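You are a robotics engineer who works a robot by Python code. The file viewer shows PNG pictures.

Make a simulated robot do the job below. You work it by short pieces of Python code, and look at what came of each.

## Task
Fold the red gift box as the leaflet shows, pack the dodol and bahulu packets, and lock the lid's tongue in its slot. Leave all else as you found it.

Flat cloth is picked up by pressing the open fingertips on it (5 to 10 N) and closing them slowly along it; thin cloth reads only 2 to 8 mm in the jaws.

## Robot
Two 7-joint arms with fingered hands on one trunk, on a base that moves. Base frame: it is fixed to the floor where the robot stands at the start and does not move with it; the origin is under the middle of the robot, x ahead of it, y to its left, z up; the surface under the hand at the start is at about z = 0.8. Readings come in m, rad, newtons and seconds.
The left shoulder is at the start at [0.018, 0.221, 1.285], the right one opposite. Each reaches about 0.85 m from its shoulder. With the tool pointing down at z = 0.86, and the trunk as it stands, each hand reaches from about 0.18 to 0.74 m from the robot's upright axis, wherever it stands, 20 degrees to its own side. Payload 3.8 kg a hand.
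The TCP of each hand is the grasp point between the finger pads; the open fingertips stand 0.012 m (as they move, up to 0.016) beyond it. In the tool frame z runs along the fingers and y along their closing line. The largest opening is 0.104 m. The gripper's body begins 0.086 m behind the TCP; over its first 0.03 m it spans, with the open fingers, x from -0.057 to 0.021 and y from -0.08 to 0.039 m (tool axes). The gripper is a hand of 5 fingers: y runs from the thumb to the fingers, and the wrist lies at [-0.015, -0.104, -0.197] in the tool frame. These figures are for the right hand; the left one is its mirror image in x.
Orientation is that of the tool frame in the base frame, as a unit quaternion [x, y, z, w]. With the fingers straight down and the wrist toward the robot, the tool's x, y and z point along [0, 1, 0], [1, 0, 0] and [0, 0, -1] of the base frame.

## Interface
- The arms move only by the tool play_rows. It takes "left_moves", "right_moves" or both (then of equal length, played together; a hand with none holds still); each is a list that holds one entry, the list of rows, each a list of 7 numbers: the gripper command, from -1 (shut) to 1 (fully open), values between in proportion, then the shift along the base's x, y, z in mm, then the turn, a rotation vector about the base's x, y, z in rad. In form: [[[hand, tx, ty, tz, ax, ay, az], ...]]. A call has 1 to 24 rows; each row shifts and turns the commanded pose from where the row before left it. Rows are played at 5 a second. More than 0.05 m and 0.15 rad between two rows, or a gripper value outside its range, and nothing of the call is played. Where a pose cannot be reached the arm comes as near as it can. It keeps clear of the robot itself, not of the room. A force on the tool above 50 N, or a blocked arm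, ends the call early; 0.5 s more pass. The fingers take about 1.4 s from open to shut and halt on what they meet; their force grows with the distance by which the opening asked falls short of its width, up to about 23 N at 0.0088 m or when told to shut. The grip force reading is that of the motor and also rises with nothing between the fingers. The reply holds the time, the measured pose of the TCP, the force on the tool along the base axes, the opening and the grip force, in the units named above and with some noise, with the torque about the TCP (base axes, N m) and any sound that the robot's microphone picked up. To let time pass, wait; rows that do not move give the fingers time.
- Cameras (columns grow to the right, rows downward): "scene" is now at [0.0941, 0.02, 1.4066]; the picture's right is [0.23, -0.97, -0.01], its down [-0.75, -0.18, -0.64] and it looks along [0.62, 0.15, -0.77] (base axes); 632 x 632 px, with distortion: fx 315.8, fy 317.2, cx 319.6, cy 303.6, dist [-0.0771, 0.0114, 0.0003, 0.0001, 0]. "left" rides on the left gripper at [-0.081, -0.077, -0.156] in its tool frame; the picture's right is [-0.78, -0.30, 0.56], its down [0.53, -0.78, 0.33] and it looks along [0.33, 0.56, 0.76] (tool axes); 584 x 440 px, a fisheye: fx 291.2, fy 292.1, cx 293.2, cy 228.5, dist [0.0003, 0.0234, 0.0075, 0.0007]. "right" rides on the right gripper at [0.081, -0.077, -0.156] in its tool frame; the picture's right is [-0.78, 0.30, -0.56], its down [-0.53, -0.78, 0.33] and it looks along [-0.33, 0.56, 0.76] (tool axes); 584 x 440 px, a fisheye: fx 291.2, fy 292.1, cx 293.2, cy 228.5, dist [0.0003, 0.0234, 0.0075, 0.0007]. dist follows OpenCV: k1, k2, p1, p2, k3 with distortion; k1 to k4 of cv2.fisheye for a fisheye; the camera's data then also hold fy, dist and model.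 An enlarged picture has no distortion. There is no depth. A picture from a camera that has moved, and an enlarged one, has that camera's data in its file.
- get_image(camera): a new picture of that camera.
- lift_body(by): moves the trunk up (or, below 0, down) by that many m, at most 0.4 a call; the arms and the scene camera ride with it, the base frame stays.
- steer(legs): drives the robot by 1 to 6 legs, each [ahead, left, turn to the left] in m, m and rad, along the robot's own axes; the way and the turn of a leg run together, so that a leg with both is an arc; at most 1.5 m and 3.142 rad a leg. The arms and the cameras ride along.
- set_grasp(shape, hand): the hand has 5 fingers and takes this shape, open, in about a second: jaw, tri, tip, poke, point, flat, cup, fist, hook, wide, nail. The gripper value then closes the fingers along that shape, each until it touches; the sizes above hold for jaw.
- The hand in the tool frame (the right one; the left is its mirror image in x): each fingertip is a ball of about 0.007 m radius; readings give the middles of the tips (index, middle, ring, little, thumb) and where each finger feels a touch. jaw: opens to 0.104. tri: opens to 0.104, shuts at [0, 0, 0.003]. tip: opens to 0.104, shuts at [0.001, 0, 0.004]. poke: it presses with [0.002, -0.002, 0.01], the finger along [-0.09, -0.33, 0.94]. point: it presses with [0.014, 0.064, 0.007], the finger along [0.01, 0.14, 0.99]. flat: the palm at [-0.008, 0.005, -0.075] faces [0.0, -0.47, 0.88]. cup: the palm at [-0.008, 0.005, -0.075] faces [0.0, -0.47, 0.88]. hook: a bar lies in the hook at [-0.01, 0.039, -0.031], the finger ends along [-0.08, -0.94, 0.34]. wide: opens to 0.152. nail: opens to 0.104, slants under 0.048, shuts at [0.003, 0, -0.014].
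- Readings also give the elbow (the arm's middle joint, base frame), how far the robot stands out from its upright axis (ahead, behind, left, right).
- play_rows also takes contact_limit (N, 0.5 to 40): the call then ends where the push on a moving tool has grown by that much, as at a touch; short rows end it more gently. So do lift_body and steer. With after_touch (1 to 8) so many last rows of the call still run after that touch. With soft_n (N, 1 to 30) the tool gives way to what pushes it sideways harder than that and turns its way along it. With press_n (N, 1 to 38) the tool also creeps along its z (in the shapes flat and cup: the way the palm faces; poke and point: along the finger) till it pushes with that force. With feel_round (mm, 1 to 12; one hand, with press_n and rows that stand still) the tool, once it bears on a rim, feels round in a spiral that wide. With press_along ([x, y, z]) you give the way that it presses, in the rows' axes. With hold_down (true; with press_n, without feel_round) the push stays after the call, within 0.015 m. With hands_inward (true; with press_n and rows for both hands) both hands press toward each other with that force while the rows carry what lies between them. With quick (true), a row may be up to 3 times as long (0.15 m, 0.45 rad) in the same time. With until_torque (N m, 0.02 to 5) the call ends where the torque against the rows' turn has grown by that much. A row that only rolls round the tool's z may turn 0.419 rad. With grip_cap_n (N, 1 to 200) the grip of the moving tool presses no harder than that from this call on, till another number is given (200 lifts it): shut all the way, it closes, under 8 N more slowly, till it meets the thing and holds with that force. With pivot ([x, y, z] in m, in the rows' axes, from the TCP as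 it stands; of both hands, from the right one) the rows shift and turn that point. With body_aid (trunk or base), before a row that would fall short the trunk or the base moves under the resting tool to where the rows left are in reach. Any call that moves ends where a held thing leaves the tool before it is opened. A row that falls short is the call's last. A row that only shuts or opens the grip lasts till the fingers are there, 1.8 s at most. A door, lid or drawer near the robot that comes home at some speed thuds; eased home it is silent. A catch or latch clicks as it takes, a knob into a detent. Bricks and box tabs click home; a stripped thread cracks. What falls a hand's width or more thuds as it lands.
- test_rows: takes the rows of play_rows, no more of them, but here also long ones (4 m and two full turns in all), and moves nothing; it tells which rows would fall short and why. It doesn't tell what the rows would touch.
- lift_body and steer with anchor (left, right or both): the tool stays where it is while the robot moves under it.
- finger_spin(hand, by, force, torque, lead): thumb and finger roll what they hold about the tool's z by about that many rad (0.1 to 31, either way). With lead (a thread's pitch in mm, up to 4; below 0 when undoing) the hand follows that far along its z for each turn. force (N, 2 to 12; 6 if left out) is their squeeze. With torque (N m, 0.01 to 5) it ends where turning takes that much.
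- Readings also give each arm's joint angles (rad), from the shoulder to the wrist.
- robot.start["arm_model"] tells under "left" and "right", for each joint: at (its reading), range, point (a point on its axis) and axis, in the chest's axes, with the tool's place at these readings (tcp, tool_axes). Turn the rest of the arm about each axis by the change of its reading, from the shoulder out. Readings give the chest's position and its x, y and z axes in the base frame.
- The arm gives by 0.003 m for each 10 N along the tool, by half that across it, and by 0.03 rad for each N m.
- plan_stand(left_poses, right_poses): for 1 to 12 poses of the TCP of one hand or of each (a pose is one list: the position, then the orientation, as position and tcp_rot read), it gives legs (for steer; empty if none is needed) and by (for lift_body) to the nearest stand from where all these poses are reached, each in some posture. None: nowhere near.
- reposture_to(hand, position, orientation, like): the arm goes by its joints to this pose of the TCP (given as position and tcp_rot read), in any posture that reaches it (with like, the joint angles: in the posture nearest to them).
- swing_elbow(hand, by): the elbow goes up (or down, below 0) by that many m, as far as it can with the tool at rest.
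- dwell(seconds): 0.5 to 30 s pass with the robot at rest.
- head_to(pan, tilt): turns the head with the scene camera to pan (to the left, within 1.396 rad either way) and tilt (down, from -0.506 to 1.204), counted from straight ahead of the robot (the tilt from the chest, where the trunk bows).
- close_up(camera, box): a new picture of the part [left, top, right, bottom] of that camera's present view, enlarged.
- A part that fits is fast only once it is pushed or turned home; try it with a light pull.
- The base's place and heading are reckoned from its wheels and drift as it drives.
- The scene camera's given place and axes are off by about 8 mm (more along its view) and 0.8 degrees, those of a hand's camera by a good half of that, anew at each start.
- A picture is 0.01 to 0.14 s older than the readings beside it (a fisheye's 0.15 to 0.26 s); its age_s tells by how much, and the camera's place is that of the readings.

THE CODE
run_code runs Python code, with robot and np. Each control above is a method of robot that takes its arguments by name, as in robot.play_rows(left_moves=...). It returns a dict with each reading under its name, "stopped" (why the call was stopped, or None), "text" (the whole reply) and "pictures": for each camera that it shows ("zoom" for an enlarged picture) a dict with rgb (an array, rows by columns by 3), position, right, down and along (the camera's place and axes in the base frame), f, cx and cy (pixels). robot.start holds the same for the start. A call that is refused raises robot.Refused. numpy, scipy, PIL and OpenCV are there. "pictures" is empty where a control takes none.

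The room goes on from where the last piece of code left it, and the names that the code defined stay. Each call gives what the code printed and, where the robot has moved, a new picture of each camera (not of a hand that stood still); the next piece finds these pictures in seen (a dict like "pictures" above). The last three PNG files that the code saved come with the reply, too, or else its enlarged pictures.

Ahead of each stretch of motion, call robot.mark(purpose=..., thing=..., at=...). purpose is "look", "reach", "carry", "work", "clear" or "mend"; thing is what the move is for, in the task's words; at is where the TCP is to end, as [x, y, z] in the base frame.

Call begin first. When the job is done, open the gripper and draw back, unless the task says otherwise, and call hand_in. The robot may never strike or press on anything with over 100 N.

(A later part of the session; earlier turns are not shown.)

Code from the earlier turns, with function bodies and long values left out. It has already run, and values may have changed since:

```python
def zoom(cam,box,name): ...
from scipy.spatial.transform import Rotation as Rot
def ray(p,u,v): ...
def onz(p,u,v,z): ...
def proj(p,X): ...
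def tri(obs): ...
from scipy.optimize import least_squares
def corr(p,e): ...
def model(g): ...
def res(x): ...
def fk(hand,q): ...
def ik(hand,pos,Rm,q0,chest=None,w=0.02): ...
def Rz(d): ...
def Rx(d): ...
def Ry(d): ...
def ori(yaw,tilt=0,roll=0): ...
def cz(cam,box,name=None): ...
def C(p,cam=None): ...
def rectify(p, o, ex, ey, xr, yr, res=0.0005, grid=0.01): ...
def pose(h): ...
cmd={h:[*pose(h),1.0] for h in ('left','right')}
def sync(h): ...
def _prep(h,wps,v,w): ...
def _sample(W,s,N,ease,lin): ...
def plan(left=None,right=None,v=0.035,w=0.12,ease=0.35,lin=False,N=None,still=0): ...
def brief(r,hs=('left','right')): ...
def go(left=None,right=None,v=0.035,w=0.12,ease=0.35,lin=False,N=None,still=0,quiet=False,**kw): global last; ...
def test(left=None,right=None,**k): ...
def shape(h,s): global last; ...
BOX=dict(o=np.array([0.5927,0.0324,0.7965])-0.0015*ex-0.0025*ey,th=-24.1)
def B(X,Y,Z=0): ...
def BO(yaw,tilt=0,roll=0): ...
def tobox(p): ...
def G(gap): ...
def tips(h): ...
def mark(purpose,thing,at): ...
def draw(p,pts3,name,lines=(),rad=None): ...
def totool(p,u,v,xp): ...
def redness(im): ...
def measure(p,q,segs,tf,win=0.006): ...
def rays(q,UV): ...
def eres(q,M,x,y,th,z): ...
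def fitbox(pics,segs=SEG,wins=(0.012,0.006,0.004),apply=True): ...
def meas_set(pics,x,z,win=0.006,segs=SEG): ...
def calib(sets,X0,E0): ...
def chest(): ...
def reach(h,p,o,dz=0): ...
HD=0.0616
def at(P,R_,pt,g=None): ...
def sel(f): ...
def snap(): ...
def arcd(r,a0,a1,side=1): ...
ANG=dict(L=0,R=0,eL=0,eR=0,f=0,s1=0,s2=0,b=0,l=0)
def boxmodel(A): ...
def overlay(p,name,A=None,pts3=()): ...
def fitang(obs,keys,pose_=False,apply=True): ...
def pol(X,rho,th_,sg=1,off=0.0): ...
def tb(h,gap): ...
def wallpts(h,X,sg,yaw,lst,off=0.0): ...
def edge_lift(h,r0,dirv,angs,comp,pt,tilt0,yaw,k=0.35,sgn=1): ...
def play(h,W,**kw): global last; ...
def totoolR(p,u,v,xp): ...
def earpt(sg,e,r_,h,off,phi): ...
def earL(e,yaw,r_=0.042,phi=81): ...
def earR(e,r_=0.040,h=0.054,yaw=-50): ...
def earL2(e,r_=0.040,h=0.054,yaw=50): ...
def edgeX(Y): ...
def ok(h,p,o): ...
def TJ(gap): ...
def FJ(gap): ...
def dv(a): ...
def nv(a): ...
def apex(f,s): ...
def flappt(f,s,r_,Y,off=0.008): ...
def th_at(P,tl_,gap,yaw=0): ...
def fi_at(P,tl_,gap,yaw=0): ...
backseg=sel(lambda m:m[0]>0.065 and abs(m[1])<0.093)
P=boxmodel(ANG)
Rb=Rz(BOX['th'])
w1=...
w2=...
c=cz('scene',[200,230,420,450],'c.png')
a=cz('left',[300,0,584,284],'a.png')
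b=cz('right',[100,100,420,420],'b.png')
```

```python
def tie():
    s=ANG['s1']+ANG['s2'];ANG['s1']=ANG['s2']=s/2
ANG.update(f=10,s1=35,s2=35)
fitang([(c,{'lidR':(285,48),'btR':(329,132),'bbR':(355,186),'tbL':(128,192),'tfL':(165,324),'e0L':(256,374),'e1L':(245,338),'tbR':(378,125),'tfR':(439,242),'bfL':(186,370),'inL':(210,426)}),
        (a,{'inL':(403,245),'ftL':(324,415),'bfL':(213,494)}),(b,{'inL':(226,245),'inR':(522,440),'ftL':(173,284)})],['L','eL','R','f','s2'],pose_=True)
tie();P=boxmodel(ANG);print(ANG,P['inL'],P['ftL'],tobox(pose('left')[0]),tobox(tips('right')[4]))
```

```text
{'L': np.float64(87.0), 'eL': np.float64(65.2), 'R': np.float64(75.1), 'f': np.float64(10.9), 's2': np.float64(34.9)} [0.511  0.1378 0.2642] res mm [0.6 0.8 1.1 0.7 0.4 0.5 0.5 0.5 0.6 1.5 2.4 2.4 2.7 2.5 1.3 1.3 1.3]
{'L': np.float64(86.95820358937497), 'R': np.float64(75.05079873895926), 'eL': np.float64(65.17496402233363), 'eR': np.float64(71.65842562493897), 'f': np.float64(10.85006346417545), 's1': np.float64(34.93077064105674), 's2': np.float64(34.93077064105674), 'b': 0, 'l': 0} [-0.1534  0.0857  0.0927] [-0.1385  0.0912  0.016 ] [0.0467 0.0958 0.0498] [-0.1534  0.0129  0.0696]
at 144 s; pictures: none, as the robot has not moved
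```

```python
sync('right');mark('work','front wall of the box',B(-0.035,0.02,0.135))
PC=np.array([0,-0.002,0.003])
def grip_at(f,s,r_=0.055,Y=0.02,g=-1): return at(flappt(f,s,r_,Y,0.0),BO(0,f+s-90),PC,g)
r=go(right=[grip_at(12,72)],N=4,still=3,grip_cap_n=8)
wr=[grip_at(28,62),grip_at(45,52),grip_at(60,44),grip_at(72,40)]
test(right=wr+[grip_at(86,34)],v=0.018)
r=go(right=wr,v=0.016,w=0.07,ease=0.3)
c=cz('scene',[200,230,420,450],'c.png');a=cz('left',[280,0,564,284],'a.png');b=cz('right',[100,100,420,420],'b.png')
```

```text
t 145.9 stopped None
  right pos [0.3645 0.1566 0.8788] box [-0.1464  0.0195  0.0778] F [-1.6, 0.0, -0.7] T [-0.01, 0.03, 0.0] gap 0.0165 gf 8.4 err mm [-1.4 -0.5 -0.3]
   | left_mean force: [-2.33, 2.35, 13.9]
   | left_still pressing with: 14
   | left_touch: [[-0.0055, 0.001, 0.0041], [0.0102, 0.001, 0.0032], -, -, [-0.0003, -0.0013, 0.0012]]
   | right_mean force: [-0.96, -0.14, -0.45]
   | right_touch: [-, -, -, -, [0.0017, -0.0053, -0.0003]]
   | right joints allow a turn about the tool's z of: [0.524, -4.712]
every row is in reach
right fingertips at the last pose, as now bent (base frame): [[0.48, 0.162, 0.926], [0.483, 0.145, 0.923], [0.482, 0.128, 0.927], [0.49, 0.114, 0.937], [0.465, 0.156, 0.936]]
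t 148.3 stopped None
  right pos [0.4482 0.1561 0.9329] box [-0.0627  0.0186  0.1319] F [-0.4, 0.3, 0.5] T [0.04, -0.02, 0.11] gap 0.0017 gf 8.3 err mm [-0.6 -1.4 -0.6]
   | left_still pressing with: 14
   | left_touch: [[-0.0056, 0.0003, 0.0041], [0.0109, 0.0001, 0.0044], -, -, [-0.0001, -0.0017, 0.0014]]
   | right_touch: [[0.006, -0.0024, 0.0027], [-0.0109, -0.0021, 0.0046], [-0.0278, -0.0022, 0.0012], [-0.0433, -0.002, -0.0123], [0.001, -0.0042, 0.0014]]
   | right joints allow a turn about the tool's z of: [2.269, -2.443]
at 148 s; pictures: scene, right, c.png, a.png, b.png
```

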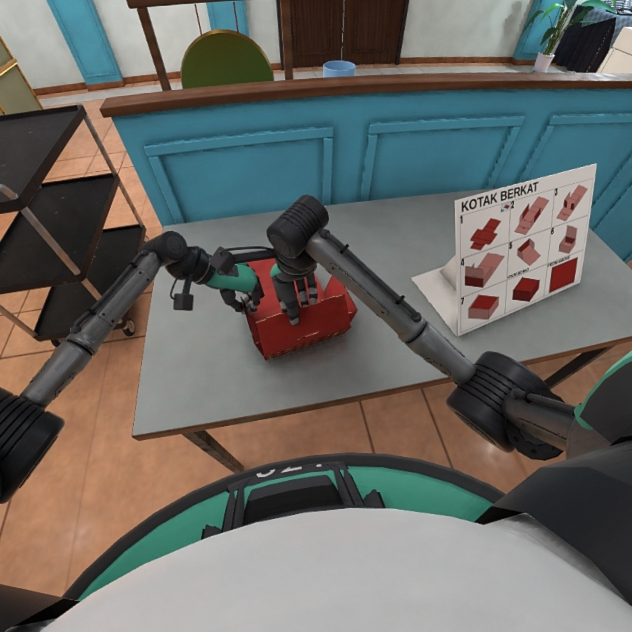

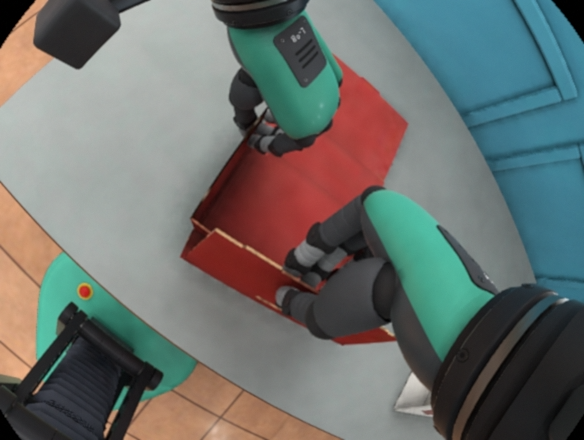

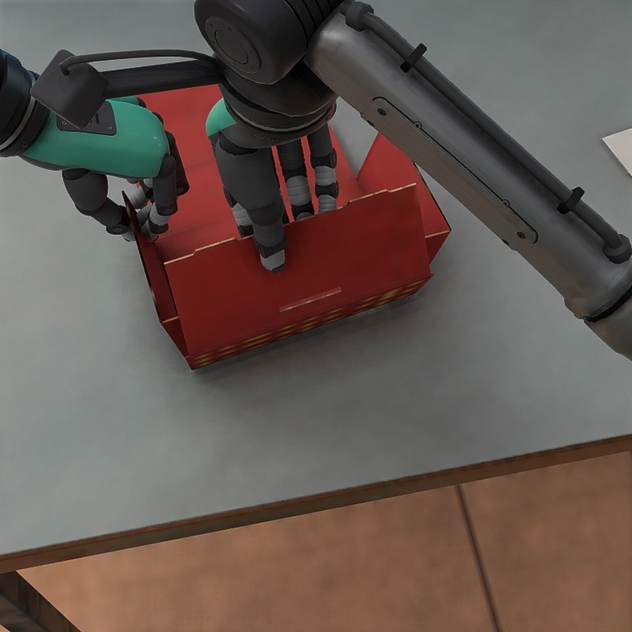

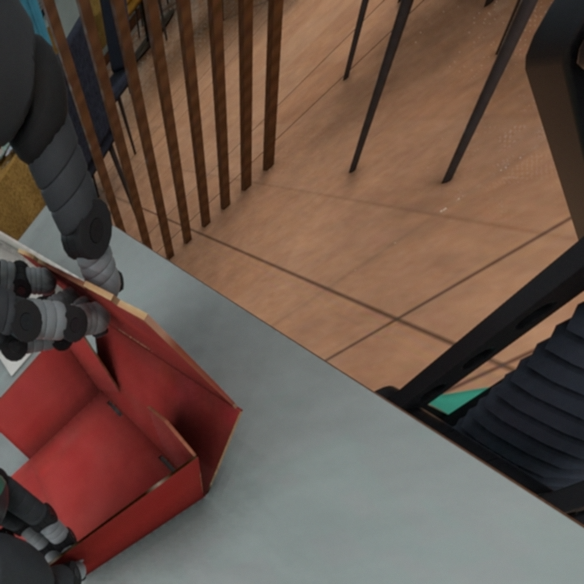

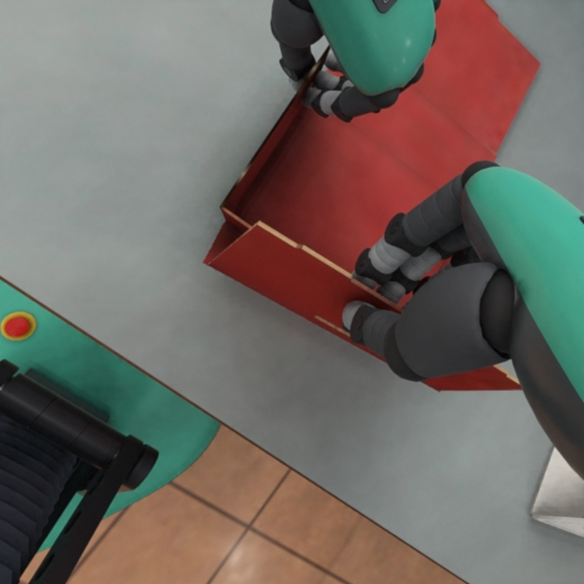

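```python
ANG.update(f=72,s1=20,s2=20)
fitang([(c,{'tbL':(123,192),'tfL':(161,322),'inL':(164,263),'inR':(417,184),'ftL':(190,369),'ftR':(434,273),'tfR':(451,230),'bbR':(357,179)}),
        (a,{'ftL':(243,410),'bfL':(204,494),'tfL':(197,457),'bfR':(100,392)}),(b,{'inL':(260,222),'ftL':(204,263),'tfL':(222,208),'lidL':(540,64)})][:2],['L','R','f','s2'],pose_=True)
tie();print(ANG)
sync('right');print(tobox(cmd['right'][0]),tobox(flappt(ANG['f'],ANG['s1']*2,0.055,0.02,0)))
```

```text
{'L': np.float64(82.1), 'R': np.float64(67.8), 'f': np.float64(65.3), 's2': np.float64(32.9)} [0.5139 0.1354 1.6144] res mm [1.9 1.9 2.5 1.3 4.5 4.5 2.8 4.3 4.6 2.7 2.8 3.7]
{'L': np.float64(82.0914160918935), 'R': np.float64(67.83547245078132), 'eL': np.float64(65.17496402233363), 'eR': np.float64(71.65842562493897), 'f': np.float64(65.27987778787708), 's1': np.float64(26.4445887301361), 's2': np.float64(26.4445887301361), 'b': 0, 'l': 0}
[-0.0651  0.0225  0.1319] [-0.0683  0.02    0.1246]
at 148 s; pictures: none, as the robot has not moved
```

```python
def fit6(obs,keys,sig=(3,2,2)):
    x0=[ANG[k] if k!='s' else ANG['s1']+ANG['s2'] for k in keys]+[0,0,0,0,0,0]
    def tf(x,p): return B(*(Rot.from_rotvec(np.radians(x[-3:])).apply(p)+np.array(x[-6:-3])/1000))
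    def f(x):
        A=dict(ANG);A.update(zip(keys,x))
        if 's' in A: A['s1']=A['s2']=A['s']/2
        P=boxmodel(A);out=[]
        for p,d in obs:
            q=C(p)
            for k,uv in d.items():
                oo,dd=ray(q,*uv);v=tf(x,P[k])-oo;out+=list((v-dd*(v@dd))*1000)
        return np.array(out)
    s=least_squares(f,x0,x_scale='jac')
    print(dict(zip(keys,s.x.round(1).tolist())),'shift mm',s.x[-6:-3].round(1),'rot deg',s.x[-3:].round(1),'res',np.linalg.norm(s.fun.reshape(-1,3),axis=1).round(1))
    return s.x
obs=[(c,{'tbL':(123,192),'tfL':(161,322),'inL':(164,263),'inR':(417,184),'ftL':(190,369),'ftR':(434,273),'tfR':(451,230),'bbR':(357,179)}),
        (a,{'ftL':(243,410),'bfL':(204,494),'tfL':(197,457),'bfR':(100,392)}),(b,{'inL':(260,222),'ftL':(204,263),'tfL':(222,208),'lidL':(540,64)})]
del obs[2][1]['lidL']
fit6(obs,['L','R','f','s'])
overlay(c,'c.png');overlay(a,'a.png');overlay(b,'b.png')
```

```text
{'L': 83.0, 'R': 67.9, 'f': 65.3, 's': 48.9} shift mm [-0.8 -1.8  0.5] rot deg [-1.8  0.8 -0.4] res [1.5 1.9 1.8 2.  4.6 2.6 0.6 1.7 3.1 3.  2.4 2.1 1.  2.1 1. ]
at 148 s; pictures: c.png, a.png, b.png
```

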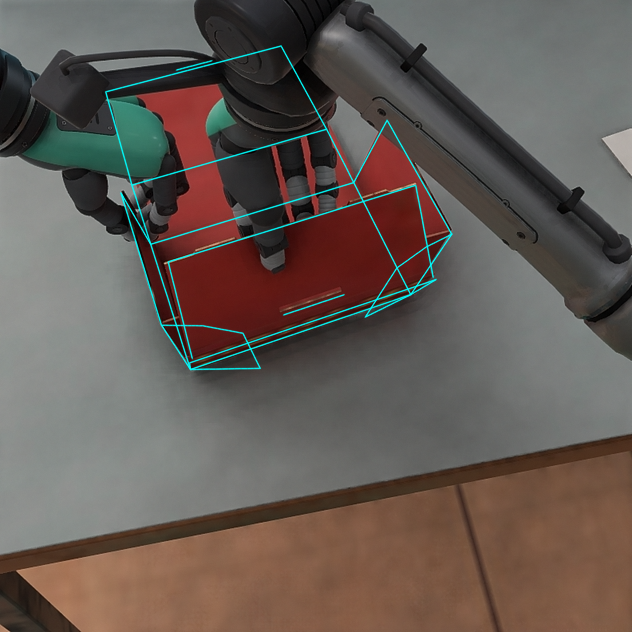

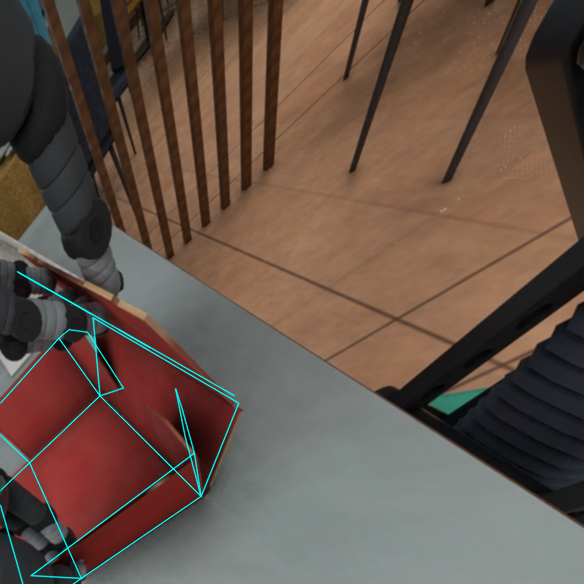

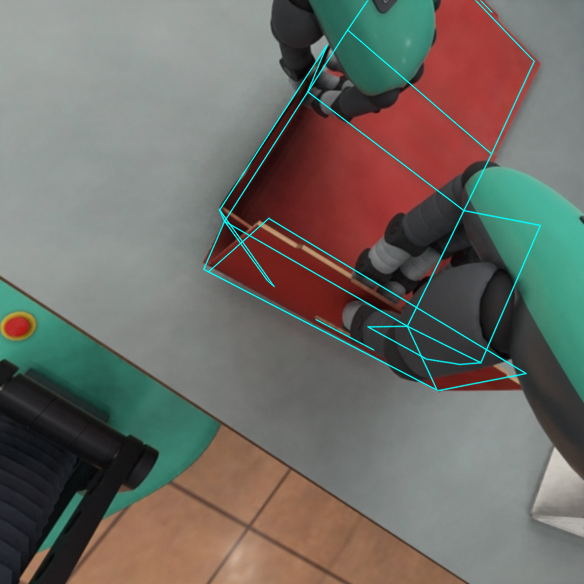

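```python
def grip_at2(f,s,r_=0.056,Y=0.0225,g=-1,dz=0): 
    p,R_,g=at(flappt(f,s,r_,Y,0.0),BO(0,f+s-90),PC,g);return (p+[0,0,dz],R_,g)
wr=[grip_at2(76,44),grip_at2(89,38)]
test(right=wr,v=0.01)
r=go(right=wr,v=0.008,w=0.06,ease=0.3,still=4,contact_limit=7)
c=cz('scene',[200,230,420,450],'c.png');a=cz('left',[250,0,534,284],'a.png');b=cz('right',[100,100,420,420],'b.png')
```

```text
every row is in reach
right fingertips at the last pose, as now bent (base frame): [[0.49, 0.163, 0.924], [0.491, 0.146, 0.923], [0.492, 0.129, 0.926], [0.499, 0.114, 0.936], [0.48, 0.158, 0.932]]
t 151.7 stopped None
  right pos [0.4895 0.1578 0.9273] box [-0.0237  0.0231  0.1263] F [-0.8, -0.2, 0.6] T [0.06, 0.06, 0.05] gap 0.0013 gf 8.3 err mm [ 0.9  0.6 -2.7]
   | left_mean force: [-2.37, 1.23, 14.12]
   | left_still pressing with: 14
   | left_touch: [[-0.0026, 0.0015, 0.0032], [0.0102, -0.0009, 0.0035], -, -, [0.0009, -0.0016, 0.0019]]
   | right_mean force: [-0.71, 0.03, -0.26]
   | right_touch: [[0.0061, -0.0008, 0.0045], [-0.011, -0.0022, 0.0032], [-0.0284, -0.0016, 0.0012], [-0.0434, -0.0019, -0.012], [0.0005, -0.003, 0.0022]]
   | right joints allow a turn about the tool's z of: [1.396, -1.396]
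at 152 s; pictures: scene, right, c.png, a.png, b.png
```

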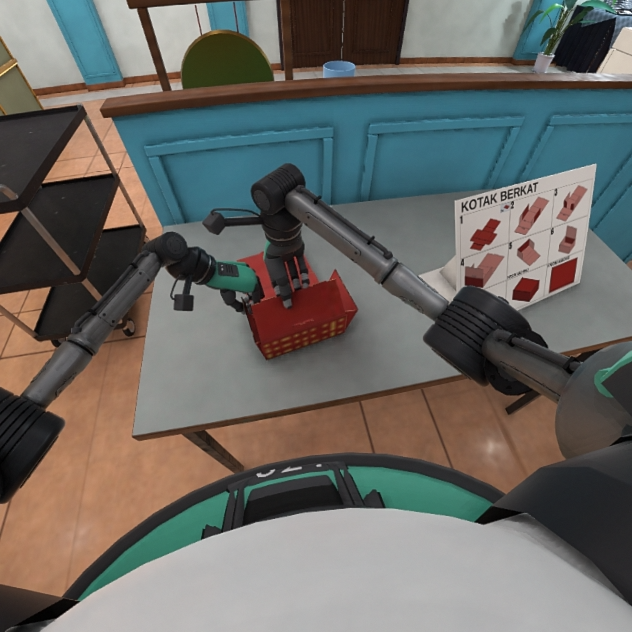

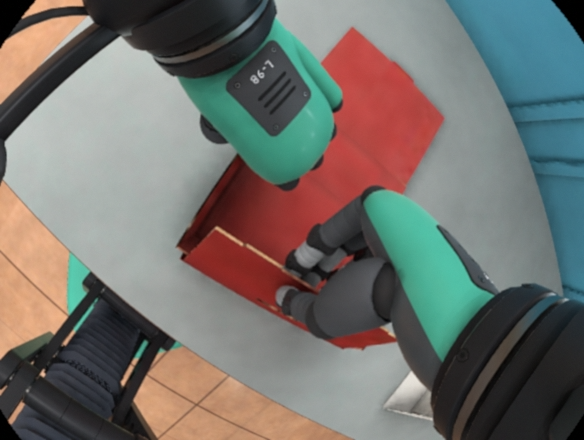

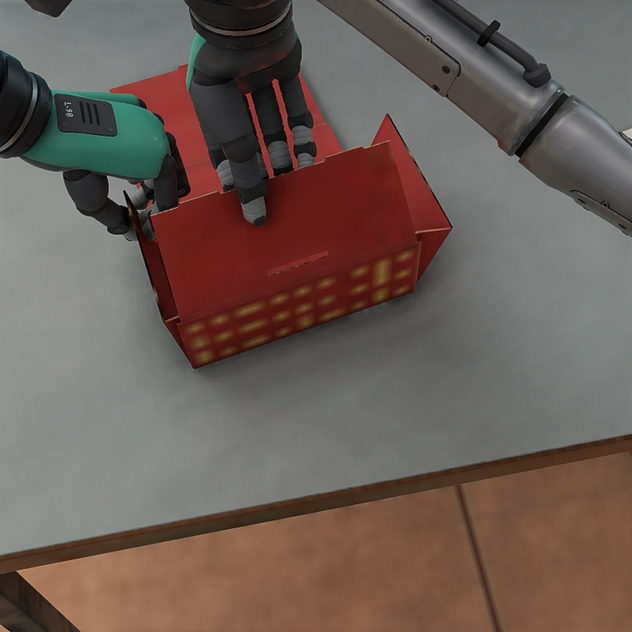

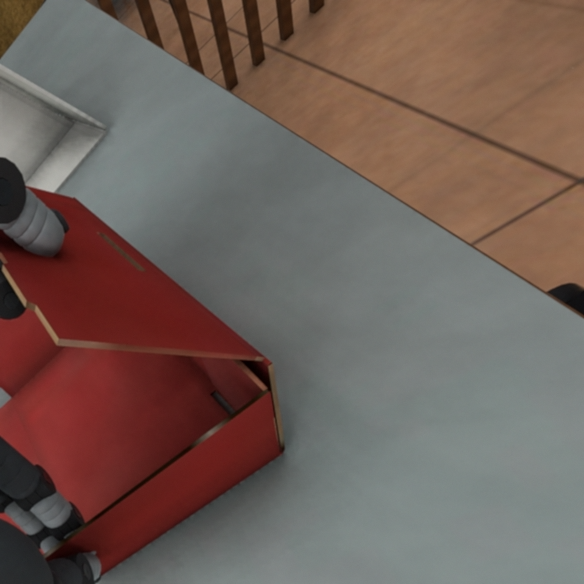

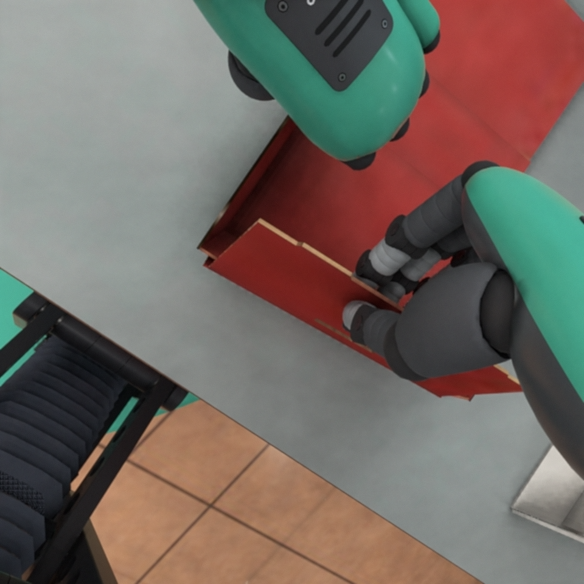

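```python
fit6([(c,{'tbL':(125,192),'tfL':(165,321),'inL':(150,217),'inR':(388,141),'ftL':(182,326),'ftR':(421,240),'tfR':(452,229),'tbR':(387,114),'bfL':(195,368),'bfR':(415,291)})],['L','R','f','s'])
sync('right')
wr=[grip_at2(72,38),grip_at2(54,32),grip_at2(40,26)]
r=go(right=wr,v=0.022,w=0.11,ease=0.4)
p,R_,g=cmd['right']
mark('clear','front wall of the box',p+R_@[0,0,-0.045])
r=go(right=[(None,None,G(0.03)),(p+R_@[0,0.002,-0.045],None,G(0.05))],v=0.02,ease=0.1)
c=cz('scene',[200,230,420,450],'c.png');a=cz('left',[300,0,584,284],'a.png');b=cz('right',[100,100,420,420],'b.png')
print(tobox(tips('right')[4]),tobox(tips('right')[0]))
```

```text
{'L': 83.7, 'R': 68.3, 'f': 84.5, 's': 47.3} shift mm [ 1.1 -4.   0.5] rot deg [-2.1  0.6 -0.1] res [0.6 1.3 0.8 0.4 2.  1.4 0.8 0.8 0.3 1.4]
t 155.1 stopped None
  right pos [0.3663 0.1554 0.9108] box [-0.1469  0.0241  0.1098] F [1.2, 0.7, -2.6] T [0.0, 0.0, 0.05] gap 0.0012 gf 7.9 err mm [-0.8  1.6  0.6]
   | left_still pressing with: 14
   | left_touch: [[-0.0071, 0.0018, 0.0049], [0.0097, 0.0011, 0.0036], -, -, [0.0001, -0.0013, 0.0024]]
   | right_touch: [[0.0048, -0.0014, 0.0043], [-0.0105, -0.001, 0.0041], [-0.0286, -0.0002, 0.0018], [-0.0427, -0.0035, -0.012], [-0.0001, -0.0034, 0.001]]
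   | right joints allow a turn about the tool's z of: [1.396, -5.585]
t 157.9 stopped None
  right pos [0.3491 0.1534 0.955 ] box [-0.1642  0.0226  0.154 ] F [-0.6, -0.6, -0.4] T [0.0, 0.04, -0.01] gap 0.0484 gf 0.1 err mm [-1.6  0.1  2.8]
   | left_still pressing with: 14
   | left_touch: [[-0.0087, 0.0025, 0.0032], [0.0108, 0.0015, 0.0039], -, -, [-0.0003, 0.0008, 0.0015]]
   | right joints allow a turn about the tool's z of: [1.396, -5.934]
[-0.1936  0.022   0.1386] [-0.1344  0.0281  0.1622]
at 158 s; pictures: scene, right, c.png, a.png, b.png
```

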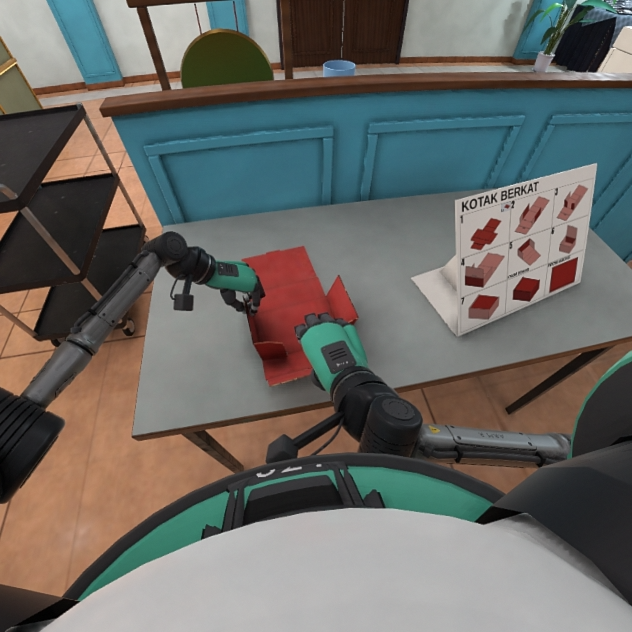

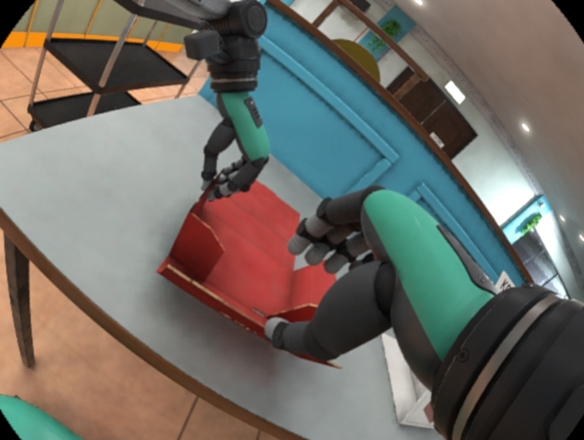

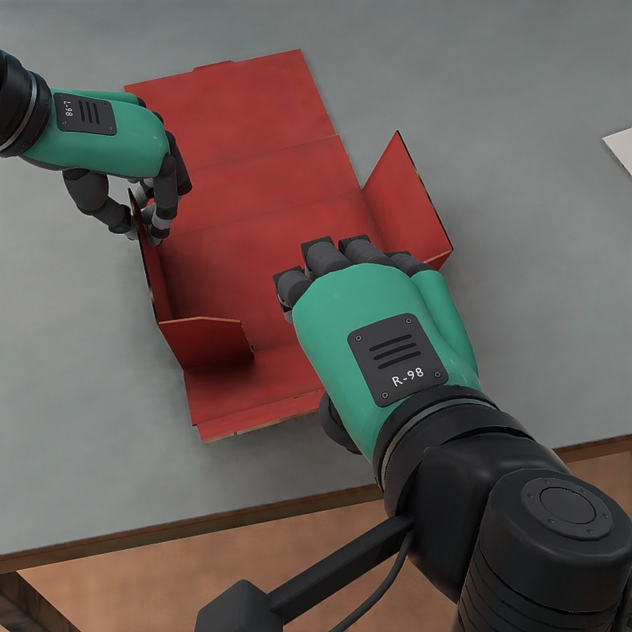

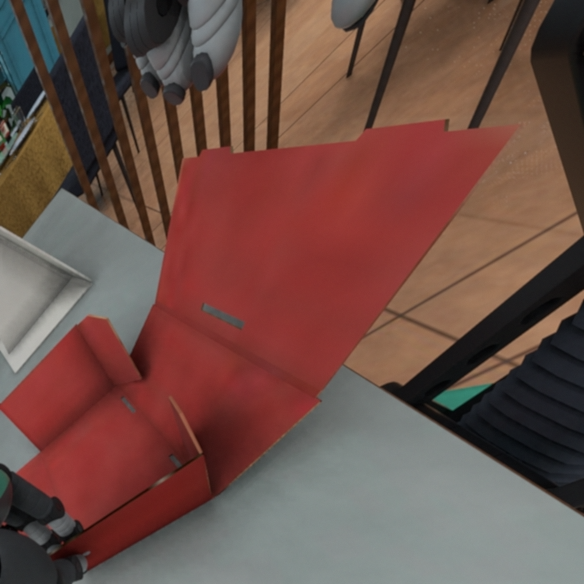

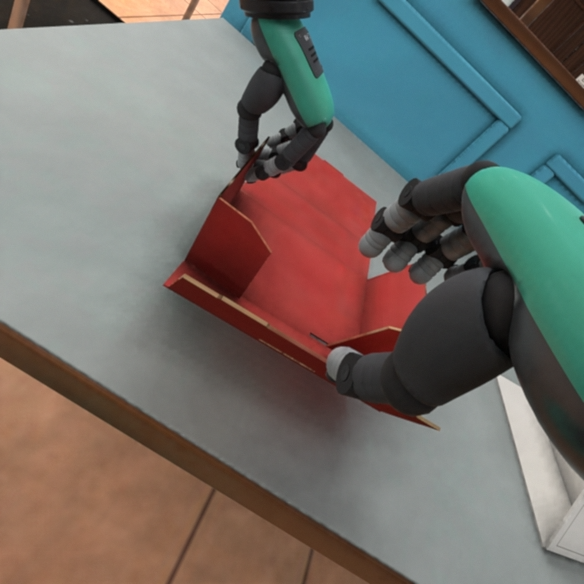

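```python
ANG.update(f=30,s1=14,s2=14)
fitang([(c,{'lidL':(125,85),'lidR':(300,49),'btR':(339,135),'bbR':(361,190),'tbL':(130,190),'tfL':(159,323),'e0L':(254,360),'e1L':(241,322),'tbR':(397,131),'tfR':(453,250),'bfL':(184,369),'ftL':(192,425),'inL':(203,443)}),
        (a,{'inL':(521,124),'inR':(184,159),'ftL':(322,402),'ftR':(156,306),'bfL':(213,496),'e0R':(143,379),'e1R':(107,319)}),(b,{'inL':(184,277),'inR':(440,429),'ftL':(165,286)})],['L','eL','R','eR','f','s2'],pose_=True)
tie();P=boxmodel(ANG);print(ANG,P['inL'],P['ftL'],tobox(pose('left')[0]))
fitbox([c],backseg,wins=(0.006,0.004),apply=False)
```

```text
{'L': np.float64(85.1), 'eL': np.float64(78.3), 'R': np.float64(69.0), 'eR': np.float64(69.0), 'f': np.float64(31.5), 's2': np.float64(12.9)} [ 0.5082  0.1359 -2.5619] res mm [1.9 1.2 0.8 1.6 1.7 0.3 0.2 0.3 0.9 1.3 1.  2.8 1.7 1.  0.6 2.7 2.5 2.4 2.4 1.  2.3 1.4 2.4]
{'L': np.float64(85.0838427665946), 'R': np.float64(69.03991637433542), 'eL': np.float64(78.29171231936827), 'eR': np.float64(68.982903312857), 'f': np.float64(31.476890094462526), 's1': np.float64(13.467065578895468), 's2': np.float64(13.467065578895468), 'b': 0, 'l': 0} [-0.1704  0.0857  0.1087] [-0.1284  0.0912  0.0422] [0.0454 0.0998 0.0466]
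fit [ 0.5093  0.136  -2.3847] [49] rms [np.float64(0.0001)]
at 158 s; pictures: none, as the robot has not moved
```

```python
BOX['o'][:2]=[0.5088,0.136];sync('right');sync('left');Rb=Rz(BOX['th'])
def both_at(f,s,rt,rf,Y,extra=0.0):
    T=np.array([-HD,Y,0.001])+rt*dv(f)+0.008*nv(f);F=apex(f,s)+rf*dv(f+s)+0.008*nv(f+s)+[0,Y,0]
    d=F-T;gap=np.linalg.norm(d)-0.0138-extra
    tl_=-np.degrees(np.arctan2(d[2],d[0]))-np.degrees(np.arctan2(0.0016,np.linalg.norm(d)))
    return at(B(*(T+F)/2),BO(0,tl_),(TJ(gap)+FJ(gap))/2,G(max(gap,0)))
def show(W):
    for p,R_,g in W:
        gp=(g+1)*0.052
        print('T',tobox(p+R_@TJ(gp))[[0,2]],'F',tobox(p+R_@FJ(gp))[[0,2]],'gap %.3f'%gp,'tilt %.0f'%np.degrees(np.arcsin(-R_[2,1])))
Y0=0.005
w1=[fi_at(B(-0.165,0.015,0.15),-27,0.05),fi_at(B(-0.19,Y0,0.125),-30,0.05),fi_at(B(-0.184,Y0,0.098),-35,0.052)]
w2=[fi_at(flappt(36,42,0.058,Y0),-42,0.055),fi_at(flappt(40,60,0.056,Y0),-52,0.06),fi_at(flappt(42,76,0.055,Y0),-60,0.064),both_at(44,86,0.064,0.055,Y0),both_at(54,86,0.063,0.054,Y0)]
show(w1+w2);print(apex(40,60),apex(42,76),apex(44,86))
test(right=w1+w2,v=0.02)
```

```text
T [-0.2226  0.1225] F [-0.165  0.15 ] gap 0.050 tilt -27
T [-0.2461  0.0945] F [-0.19   0.125] gap 0.050 tilt -30
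T [-0.2388  0.0616] F [-0.184  0.098] gap 0.052 tilt -35
T [-0.1992  0.0606] F [-0.147   0.1054] gap 0.055 tilt -42
T [-0.1678  0.0545] F [-0.1211  0.1116] gap 0.060 tilt -52
T [-0.142   0.0431] F [-0.1017  0.1097] gap 0.064 tilt -60
T [-0.1132  0.0397] F [-0.0889  0.1067] gap 0.057 tilt -71
T [-0.1051  0.0473] F [-0.0709  0.1092] gap 0.057 tilt -62
[-0.1229  0.      0.0551] [-0.1205  0.      0.0573] [-0.1181  0.      0.0594]
right hand would fall short: row 10, 11, 12 (row 10: the arm would meet the robot's body; short by 0.014 m and 0.087 rad; another posture of the arm reaches the last pose; with body_aid the robot looks for a place from which the rows are in reach)
right fingertips at the last pose, as now bent (base frame): [[0.437, 0.15, 0.905], [0.437, 0.133, 0.906], [0.433, 0.116, 0.909], [0.423, 0.102, 0.916], [0.406, 0.144, 0.849]]
at 158 s; pictures: scene
```

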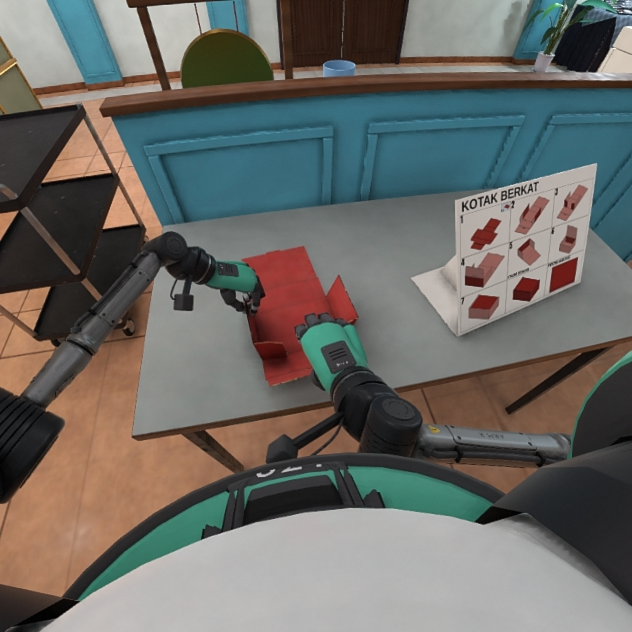

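```python
for Y0 in (0.0,-0.015,-0.03):
    w1=[fi_at(B(-0.165,0.012,0.15),-27,0.05),fi_at(B(-0.19,Y0,0.125),-30,0.05),fi_at(B(-0.184,Y0,0.098),-35,0.052)]
    w2=[fi_at(flappt(36,42,0.058,Y0),-41,0.055),fi_at(flappt(40,60,0.056,Y0),-48,0.062),fi_at(flappt(42,78,0.055,Y0),-56,0.066),fi_at(flappt(44,93,0.055,Y0),-62,0.06),both_at(56,89,0.066,0.055,Y0)]
    test(right=w1+w2,v=0.02)
show(w2)
```

```text
every row is in reach
right fingertips at the last pose, as now bent (base frame): [[0.443, 0.144, 0.904], [0.443, 0.127, 0.905], [0.44, 0.111, 0.908], [0.43, 0.097, 0.917], [0.406, 0.139, 0.852]]
every row is in reach
right fingertips at the last pose, as now bent (base frame): [[0.443, 0.13, 0.904], [0.443, 0.113, 0.905], [0.439, 0.096, 0.908], [0.43, 0.082, 0.917], [0.405, 0.124, 0.852]]
every row is in reach
right fingertips at the last pose, as now bent (base frame): [[0.442, 0.114, 0.904], [0.442, 0.097, 0.905], [0.438, 0.081, 0.908], [0.429, 0.067, 0.917], [0.404, 0.109, 0.852]]
T [-0.2     0.0615] F [-0.147   0.1054] gap 0.055 tilt -41
T [-0.173   0.0564] F [-0.1211  0.1116] gap 0.062 tilt -48
T [-0.1458  0.0437] F [-0.0998  0.109 ] gap 0.066 tilt -56
T [-0.1192  0.0383] F [-0.0831  0.1028] gap 0.060 tilt -62
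T [-0.1051  0.0512] F [-0.0642  0.108 ] gap 0.056 tilt -55
at 158 s; pictures: scene
```

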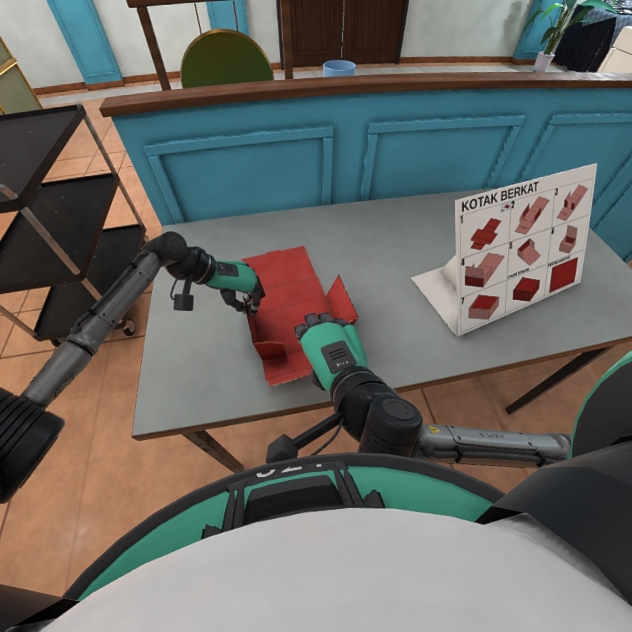

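```python
Y0=0.002
w1=[fi_at(B(-0.165,0.012,0.15),-27,0.05),fi_at(B(-0.19,Y0,0.125),-30,0.05),fi_at(B(-0.184,Y0,0.098),-35,0.052)]
w2=[fi_at(flappt(36,42,0.057,Y0),-41,0.056),fi_at(flappt(40,60,0.055,Y0),-48,0.064),fi_at(flappt(42,78,0.054,Y0),-56,0.069)]
mark('work','inner flap of the front wall',w2[-1][0])
r=go(right=w1+w2,v=0.016,w=0.09)
print(tobox(tips('right')[4]),tobox(tips('right')[0]))
c=cz('scene',[200,230,420,450],'c.png');a=cz('left',[300,0,584,284],'a.png');b=cz('right',[100,100,420,420],'b.png')
```

```text
t 161.1 stopped None
  right pos [0.3838 0.1439 0.8764] box [-0.1252  0.0023  0.0754] F [-0.4, 0.4, -0.2] T [0.0, 0.0, 0.01] gap 0.0679 gf 0.1 err mm [ 1.4  0.2 -0.9]
   | left_still pressing with: 14
   | left_touch: [[-0.009, 0.0008, 0.0047], [0.0114, 0.0018, 0.0033], -, -, [-0.0018, -0.0011, 0.0016]]
   | right_touch: [[0.0089, 0.0446, 0.0109], -, -, -, -]
   | right joints allow a turn about the tool's z of: [1.745, -4.887]
[-0.1474  0.0028  0.0374] [-0.0985  0.0087  0.1075]
at 161 s; pictures: scene, right, c.png, a.png, b.png
```

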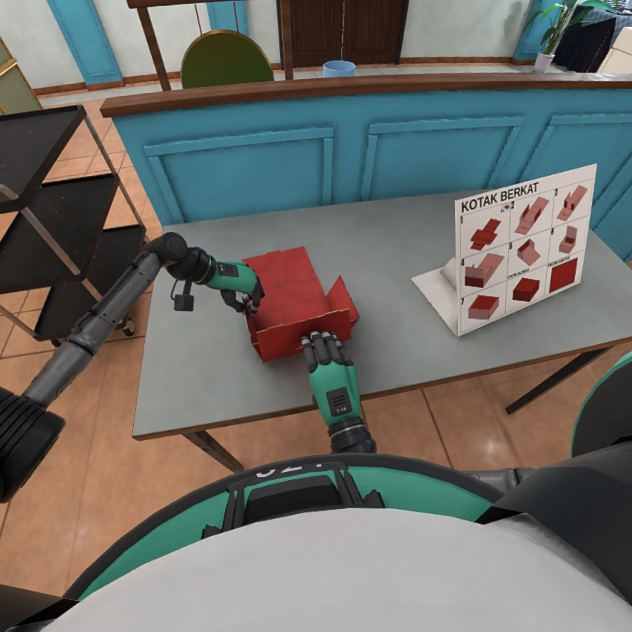

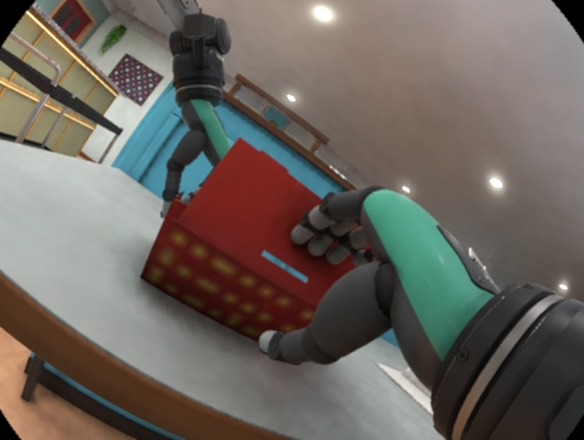

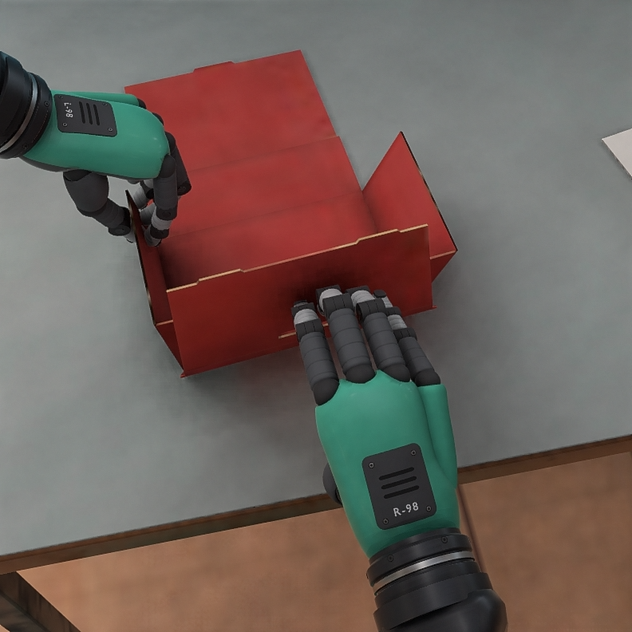

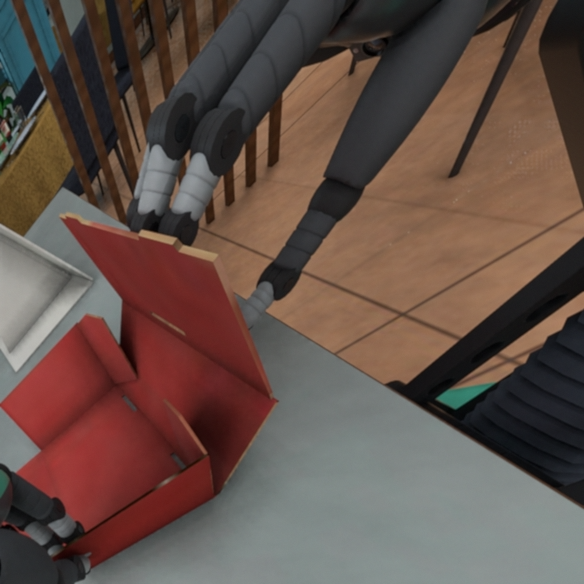

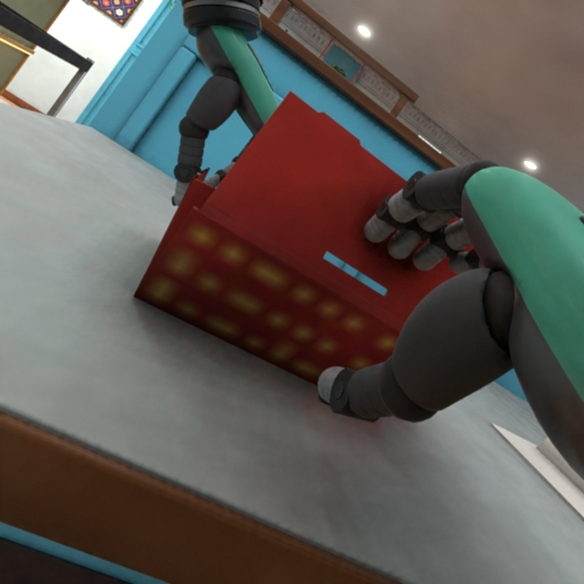

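```python
ANG.update(f=55,s1=25,s2=25)
fitang([(c,{'lidL':(125,86),'lidR':(301,50),'btR':(339,136),'bbR':(362,191),'tbL':(128,191),'tfL':(156,325),'tbR':(401,131),'tfR':(457,250),'ftL':(182,376),'ftR':(437,307),'inL':(167,291),'inR':(427,226)}),
        (a,{'ftL':(277,402),'bfL':(215,494),'tfL':(208,455)}),(b,{'inL':(291,92),'bfL':(135,296),'ftL':(194,208)})],['L','R','f','s2'],pose_=True)
tie();P=boxmodel(ANG);print(ANG,P['inL'],P['ftL'],tobox(tips('right')[0]),tobox(tips('right')[4]))
```

```text
{'L': np.float64(82.1), 'R': np.float64(65.0), 'f': np.float64(58.2), 's2': np.float64(24.5)} [ 0.5085  0.1363 -2.5912] res mm [1.7 0.2 0.5 0.8 2.4 2.1 0.6 1.  2.2 2.2 0.7 0.5 5.6 4.4 4.2 2.2 2.5 2.6]
{'L': np.float64(82.07238821825673), 'R': np.float64(64.99649321845705), 'eL': np.float64(78.29171231936827), 'eR': np.float64(68.982903312857), 'f': np.float64(58.153764807949834), 's1': np.float64(24.75744543404339), 's2': np.float64(24.75744543404339), 'b': 0, 'l': 0} [-0.0807  0.0857  0.1431] [-0.1029  0.0912  0.0678] [-0.0982  0.0084  0.1075] [-0.147   0.0025  0.0374]
at 161 s; pictures: none, as the robot has not moved
```

```python
sync('right');sync('left');Rb=Rz(BOX['th'])
r=go(left=[(cmd['left'][0]+Rb@[0,-0.006,0],None,None)],N=1,still=1,press_n=12,hold_down=True)
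Y0=0.002
w3=[both_at(62,66,0.062,0.042,Y0,0.003),both_at(71,78,0.061,0.048,Y0),both_at(81,86,0.060,0.051,Y0),both_at(90,90,0.060,0.052,Y0)]
w3[0]=fi_at(flappt(60,64,0.042,Y0),-58,0.064)
show(w3);test(right=w3,v=0.012)
r=go(right=w3,v=0.011,w=0.08)
print(tobox(tips('right')[4]),tobox(tips('right')[0]))
c=cz('scene',[200,230,420,450],'c.png');a=cz('left',[250,0,534,284],'a.png');b=cz('right',[100,100,420,420],'b.png')
```

```text
t 162.0 stopped None
  left pos [0.5564 0.2266 0.8484] box [0.0438 0.0924 0.0474] F [1.4, 1.2, 12.3] T [-0.02, -0.01, -0.02] gap 0.0 gf 23.3 err mm [0. 0. 0.]
   | left_still pressing with: 12
   | left_touch: [[-0.0086, 0.0012, 0.003], [0.0112, 0.0015, 0.0029], -, -, [-0.0008, -0.001, 0.0019]]
   | left joints allow a turn about the tool's z of: [0.873, -2.618]
T [-0.1263  0.047 ] F [-0.0838  0.1121] gap 0.064 tilt -58
T [-0.089   0.0561] F [-0.0487  0.1104] gap 0.054 tilt -55
T [-0.0789  0.059 ] F [-0.0237  0.1009] gap 0.055 tilt -39
T [-0.0696  0.061 ] F [-0.0068  0.0901] gap 0.055 tilt -26
every row is in reach
right fingertips at the last pose, as now bent (base frame): [[0.507, 0.144, 0.893], [0.506, 0.127, 0.893], [0.505, 0.11, 0.897], [0.5, 0.096, 0.91], [0.431, 0.141, 0.857]]
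t 164.9 stopped None
  right pos [0.4668 0.1408 0.884 ] box [-0.0418  0.0026  0.083 ] F [-4.0, -1.0, 6.0] T [-0.04, -0.3, -0.06] gap 0.055 gf 0.1 err mm [-2.5  0.8  4.4]
   | left_still pressing with: 12
   | left_touch: [[-0.0067, 0.0016, 0.0028], [0.0104, 0.0016, 0.0031], -, -, [-0.0004, -0.0002, 0.0023]]
   | right_touch: [-, [-0.0095, 0.0333, 0.0108], -, -, -]
   | right joints allow a turn about the tool's z of: [1.745, -1.745]
[-0.0713  0.0026  0.0645] [-0.0097  0.0089  0.0945]
at 165 s; pictures: scene, right, left, c.png, a.png, b.png
```

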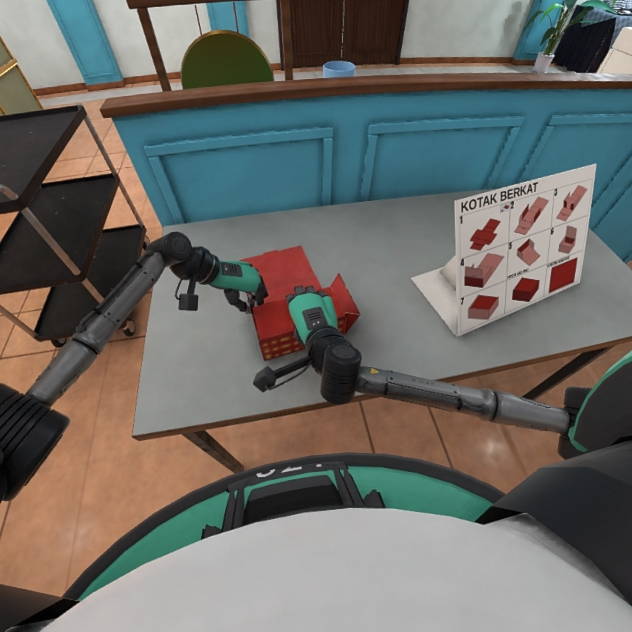

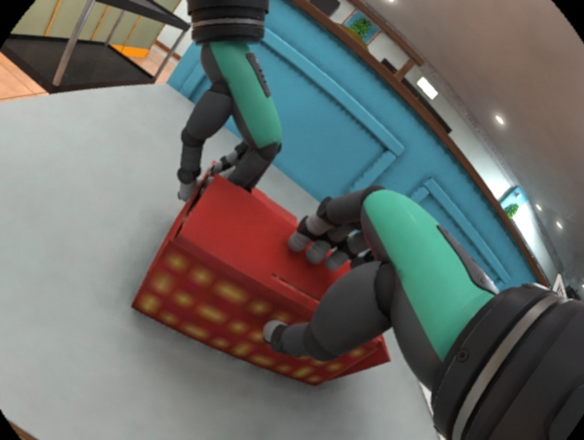

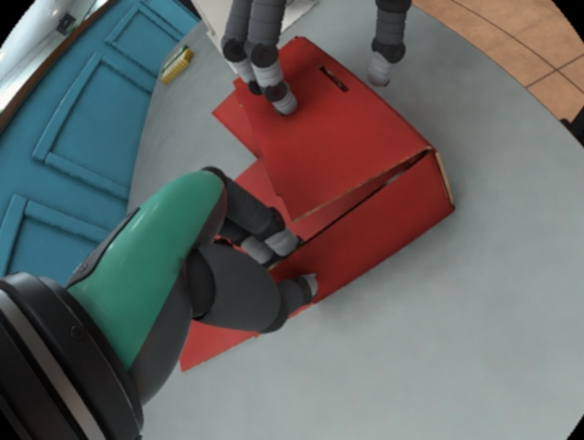

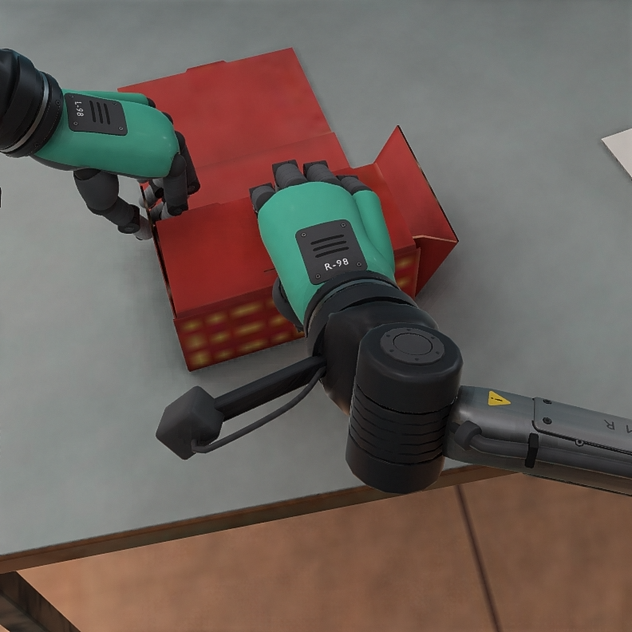

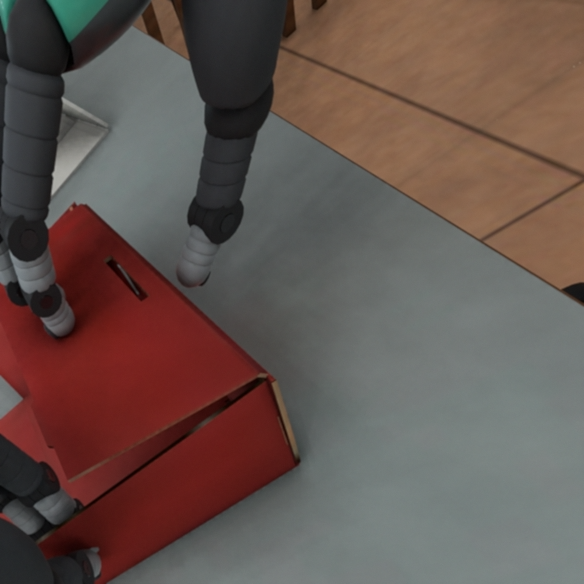

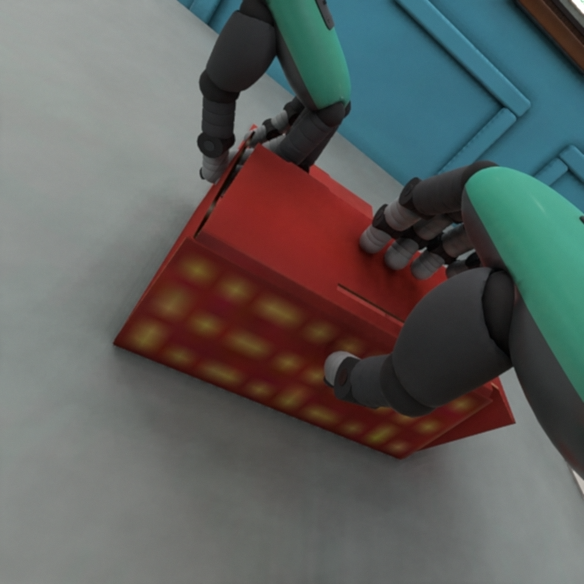

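```python
c1=cz('scene',[325,285,375,335],'a.png');a1=cz('left',[265,15,335,85],'b.png');b1=cz('right',[150,150,260,260],'c.png')
ANG.update(f=90,s1=42,s2=42)
fit6([(c,{'lidL':(117,89),'lidR':(291,47),'btR':(333,132),'tfL':(171,314),'tbR':(399,125),'tfR':(459,241),'ftL':(175,320),'bfL':(189,370),'bfR':(415,299),'inL':(155,222)}),
        (a,{'bfL':(298,462),'inL':(70,480),'ftR':(72,204)}),(b,{'inL':(258,144),'bfL':(114,344),'bfR':(401,458),'tfR':(515,423)})],['L','R','f','s'])
```

```text
{'L': 88.8, 'R': 64.3, 'f': 90.5, 's': 84.5} shift mm [ 2.7 -2.5 -0.4] rot deg [-0.   0.   2.4] res [1.8 1.  1.  5.  0.7 0.4 1.9 0.6 2.4 0.7 3.  1.1 3.6 0.5 2.8 3.5 1.6]
at 165 s; pictures: a.png, b.png, c.png
```

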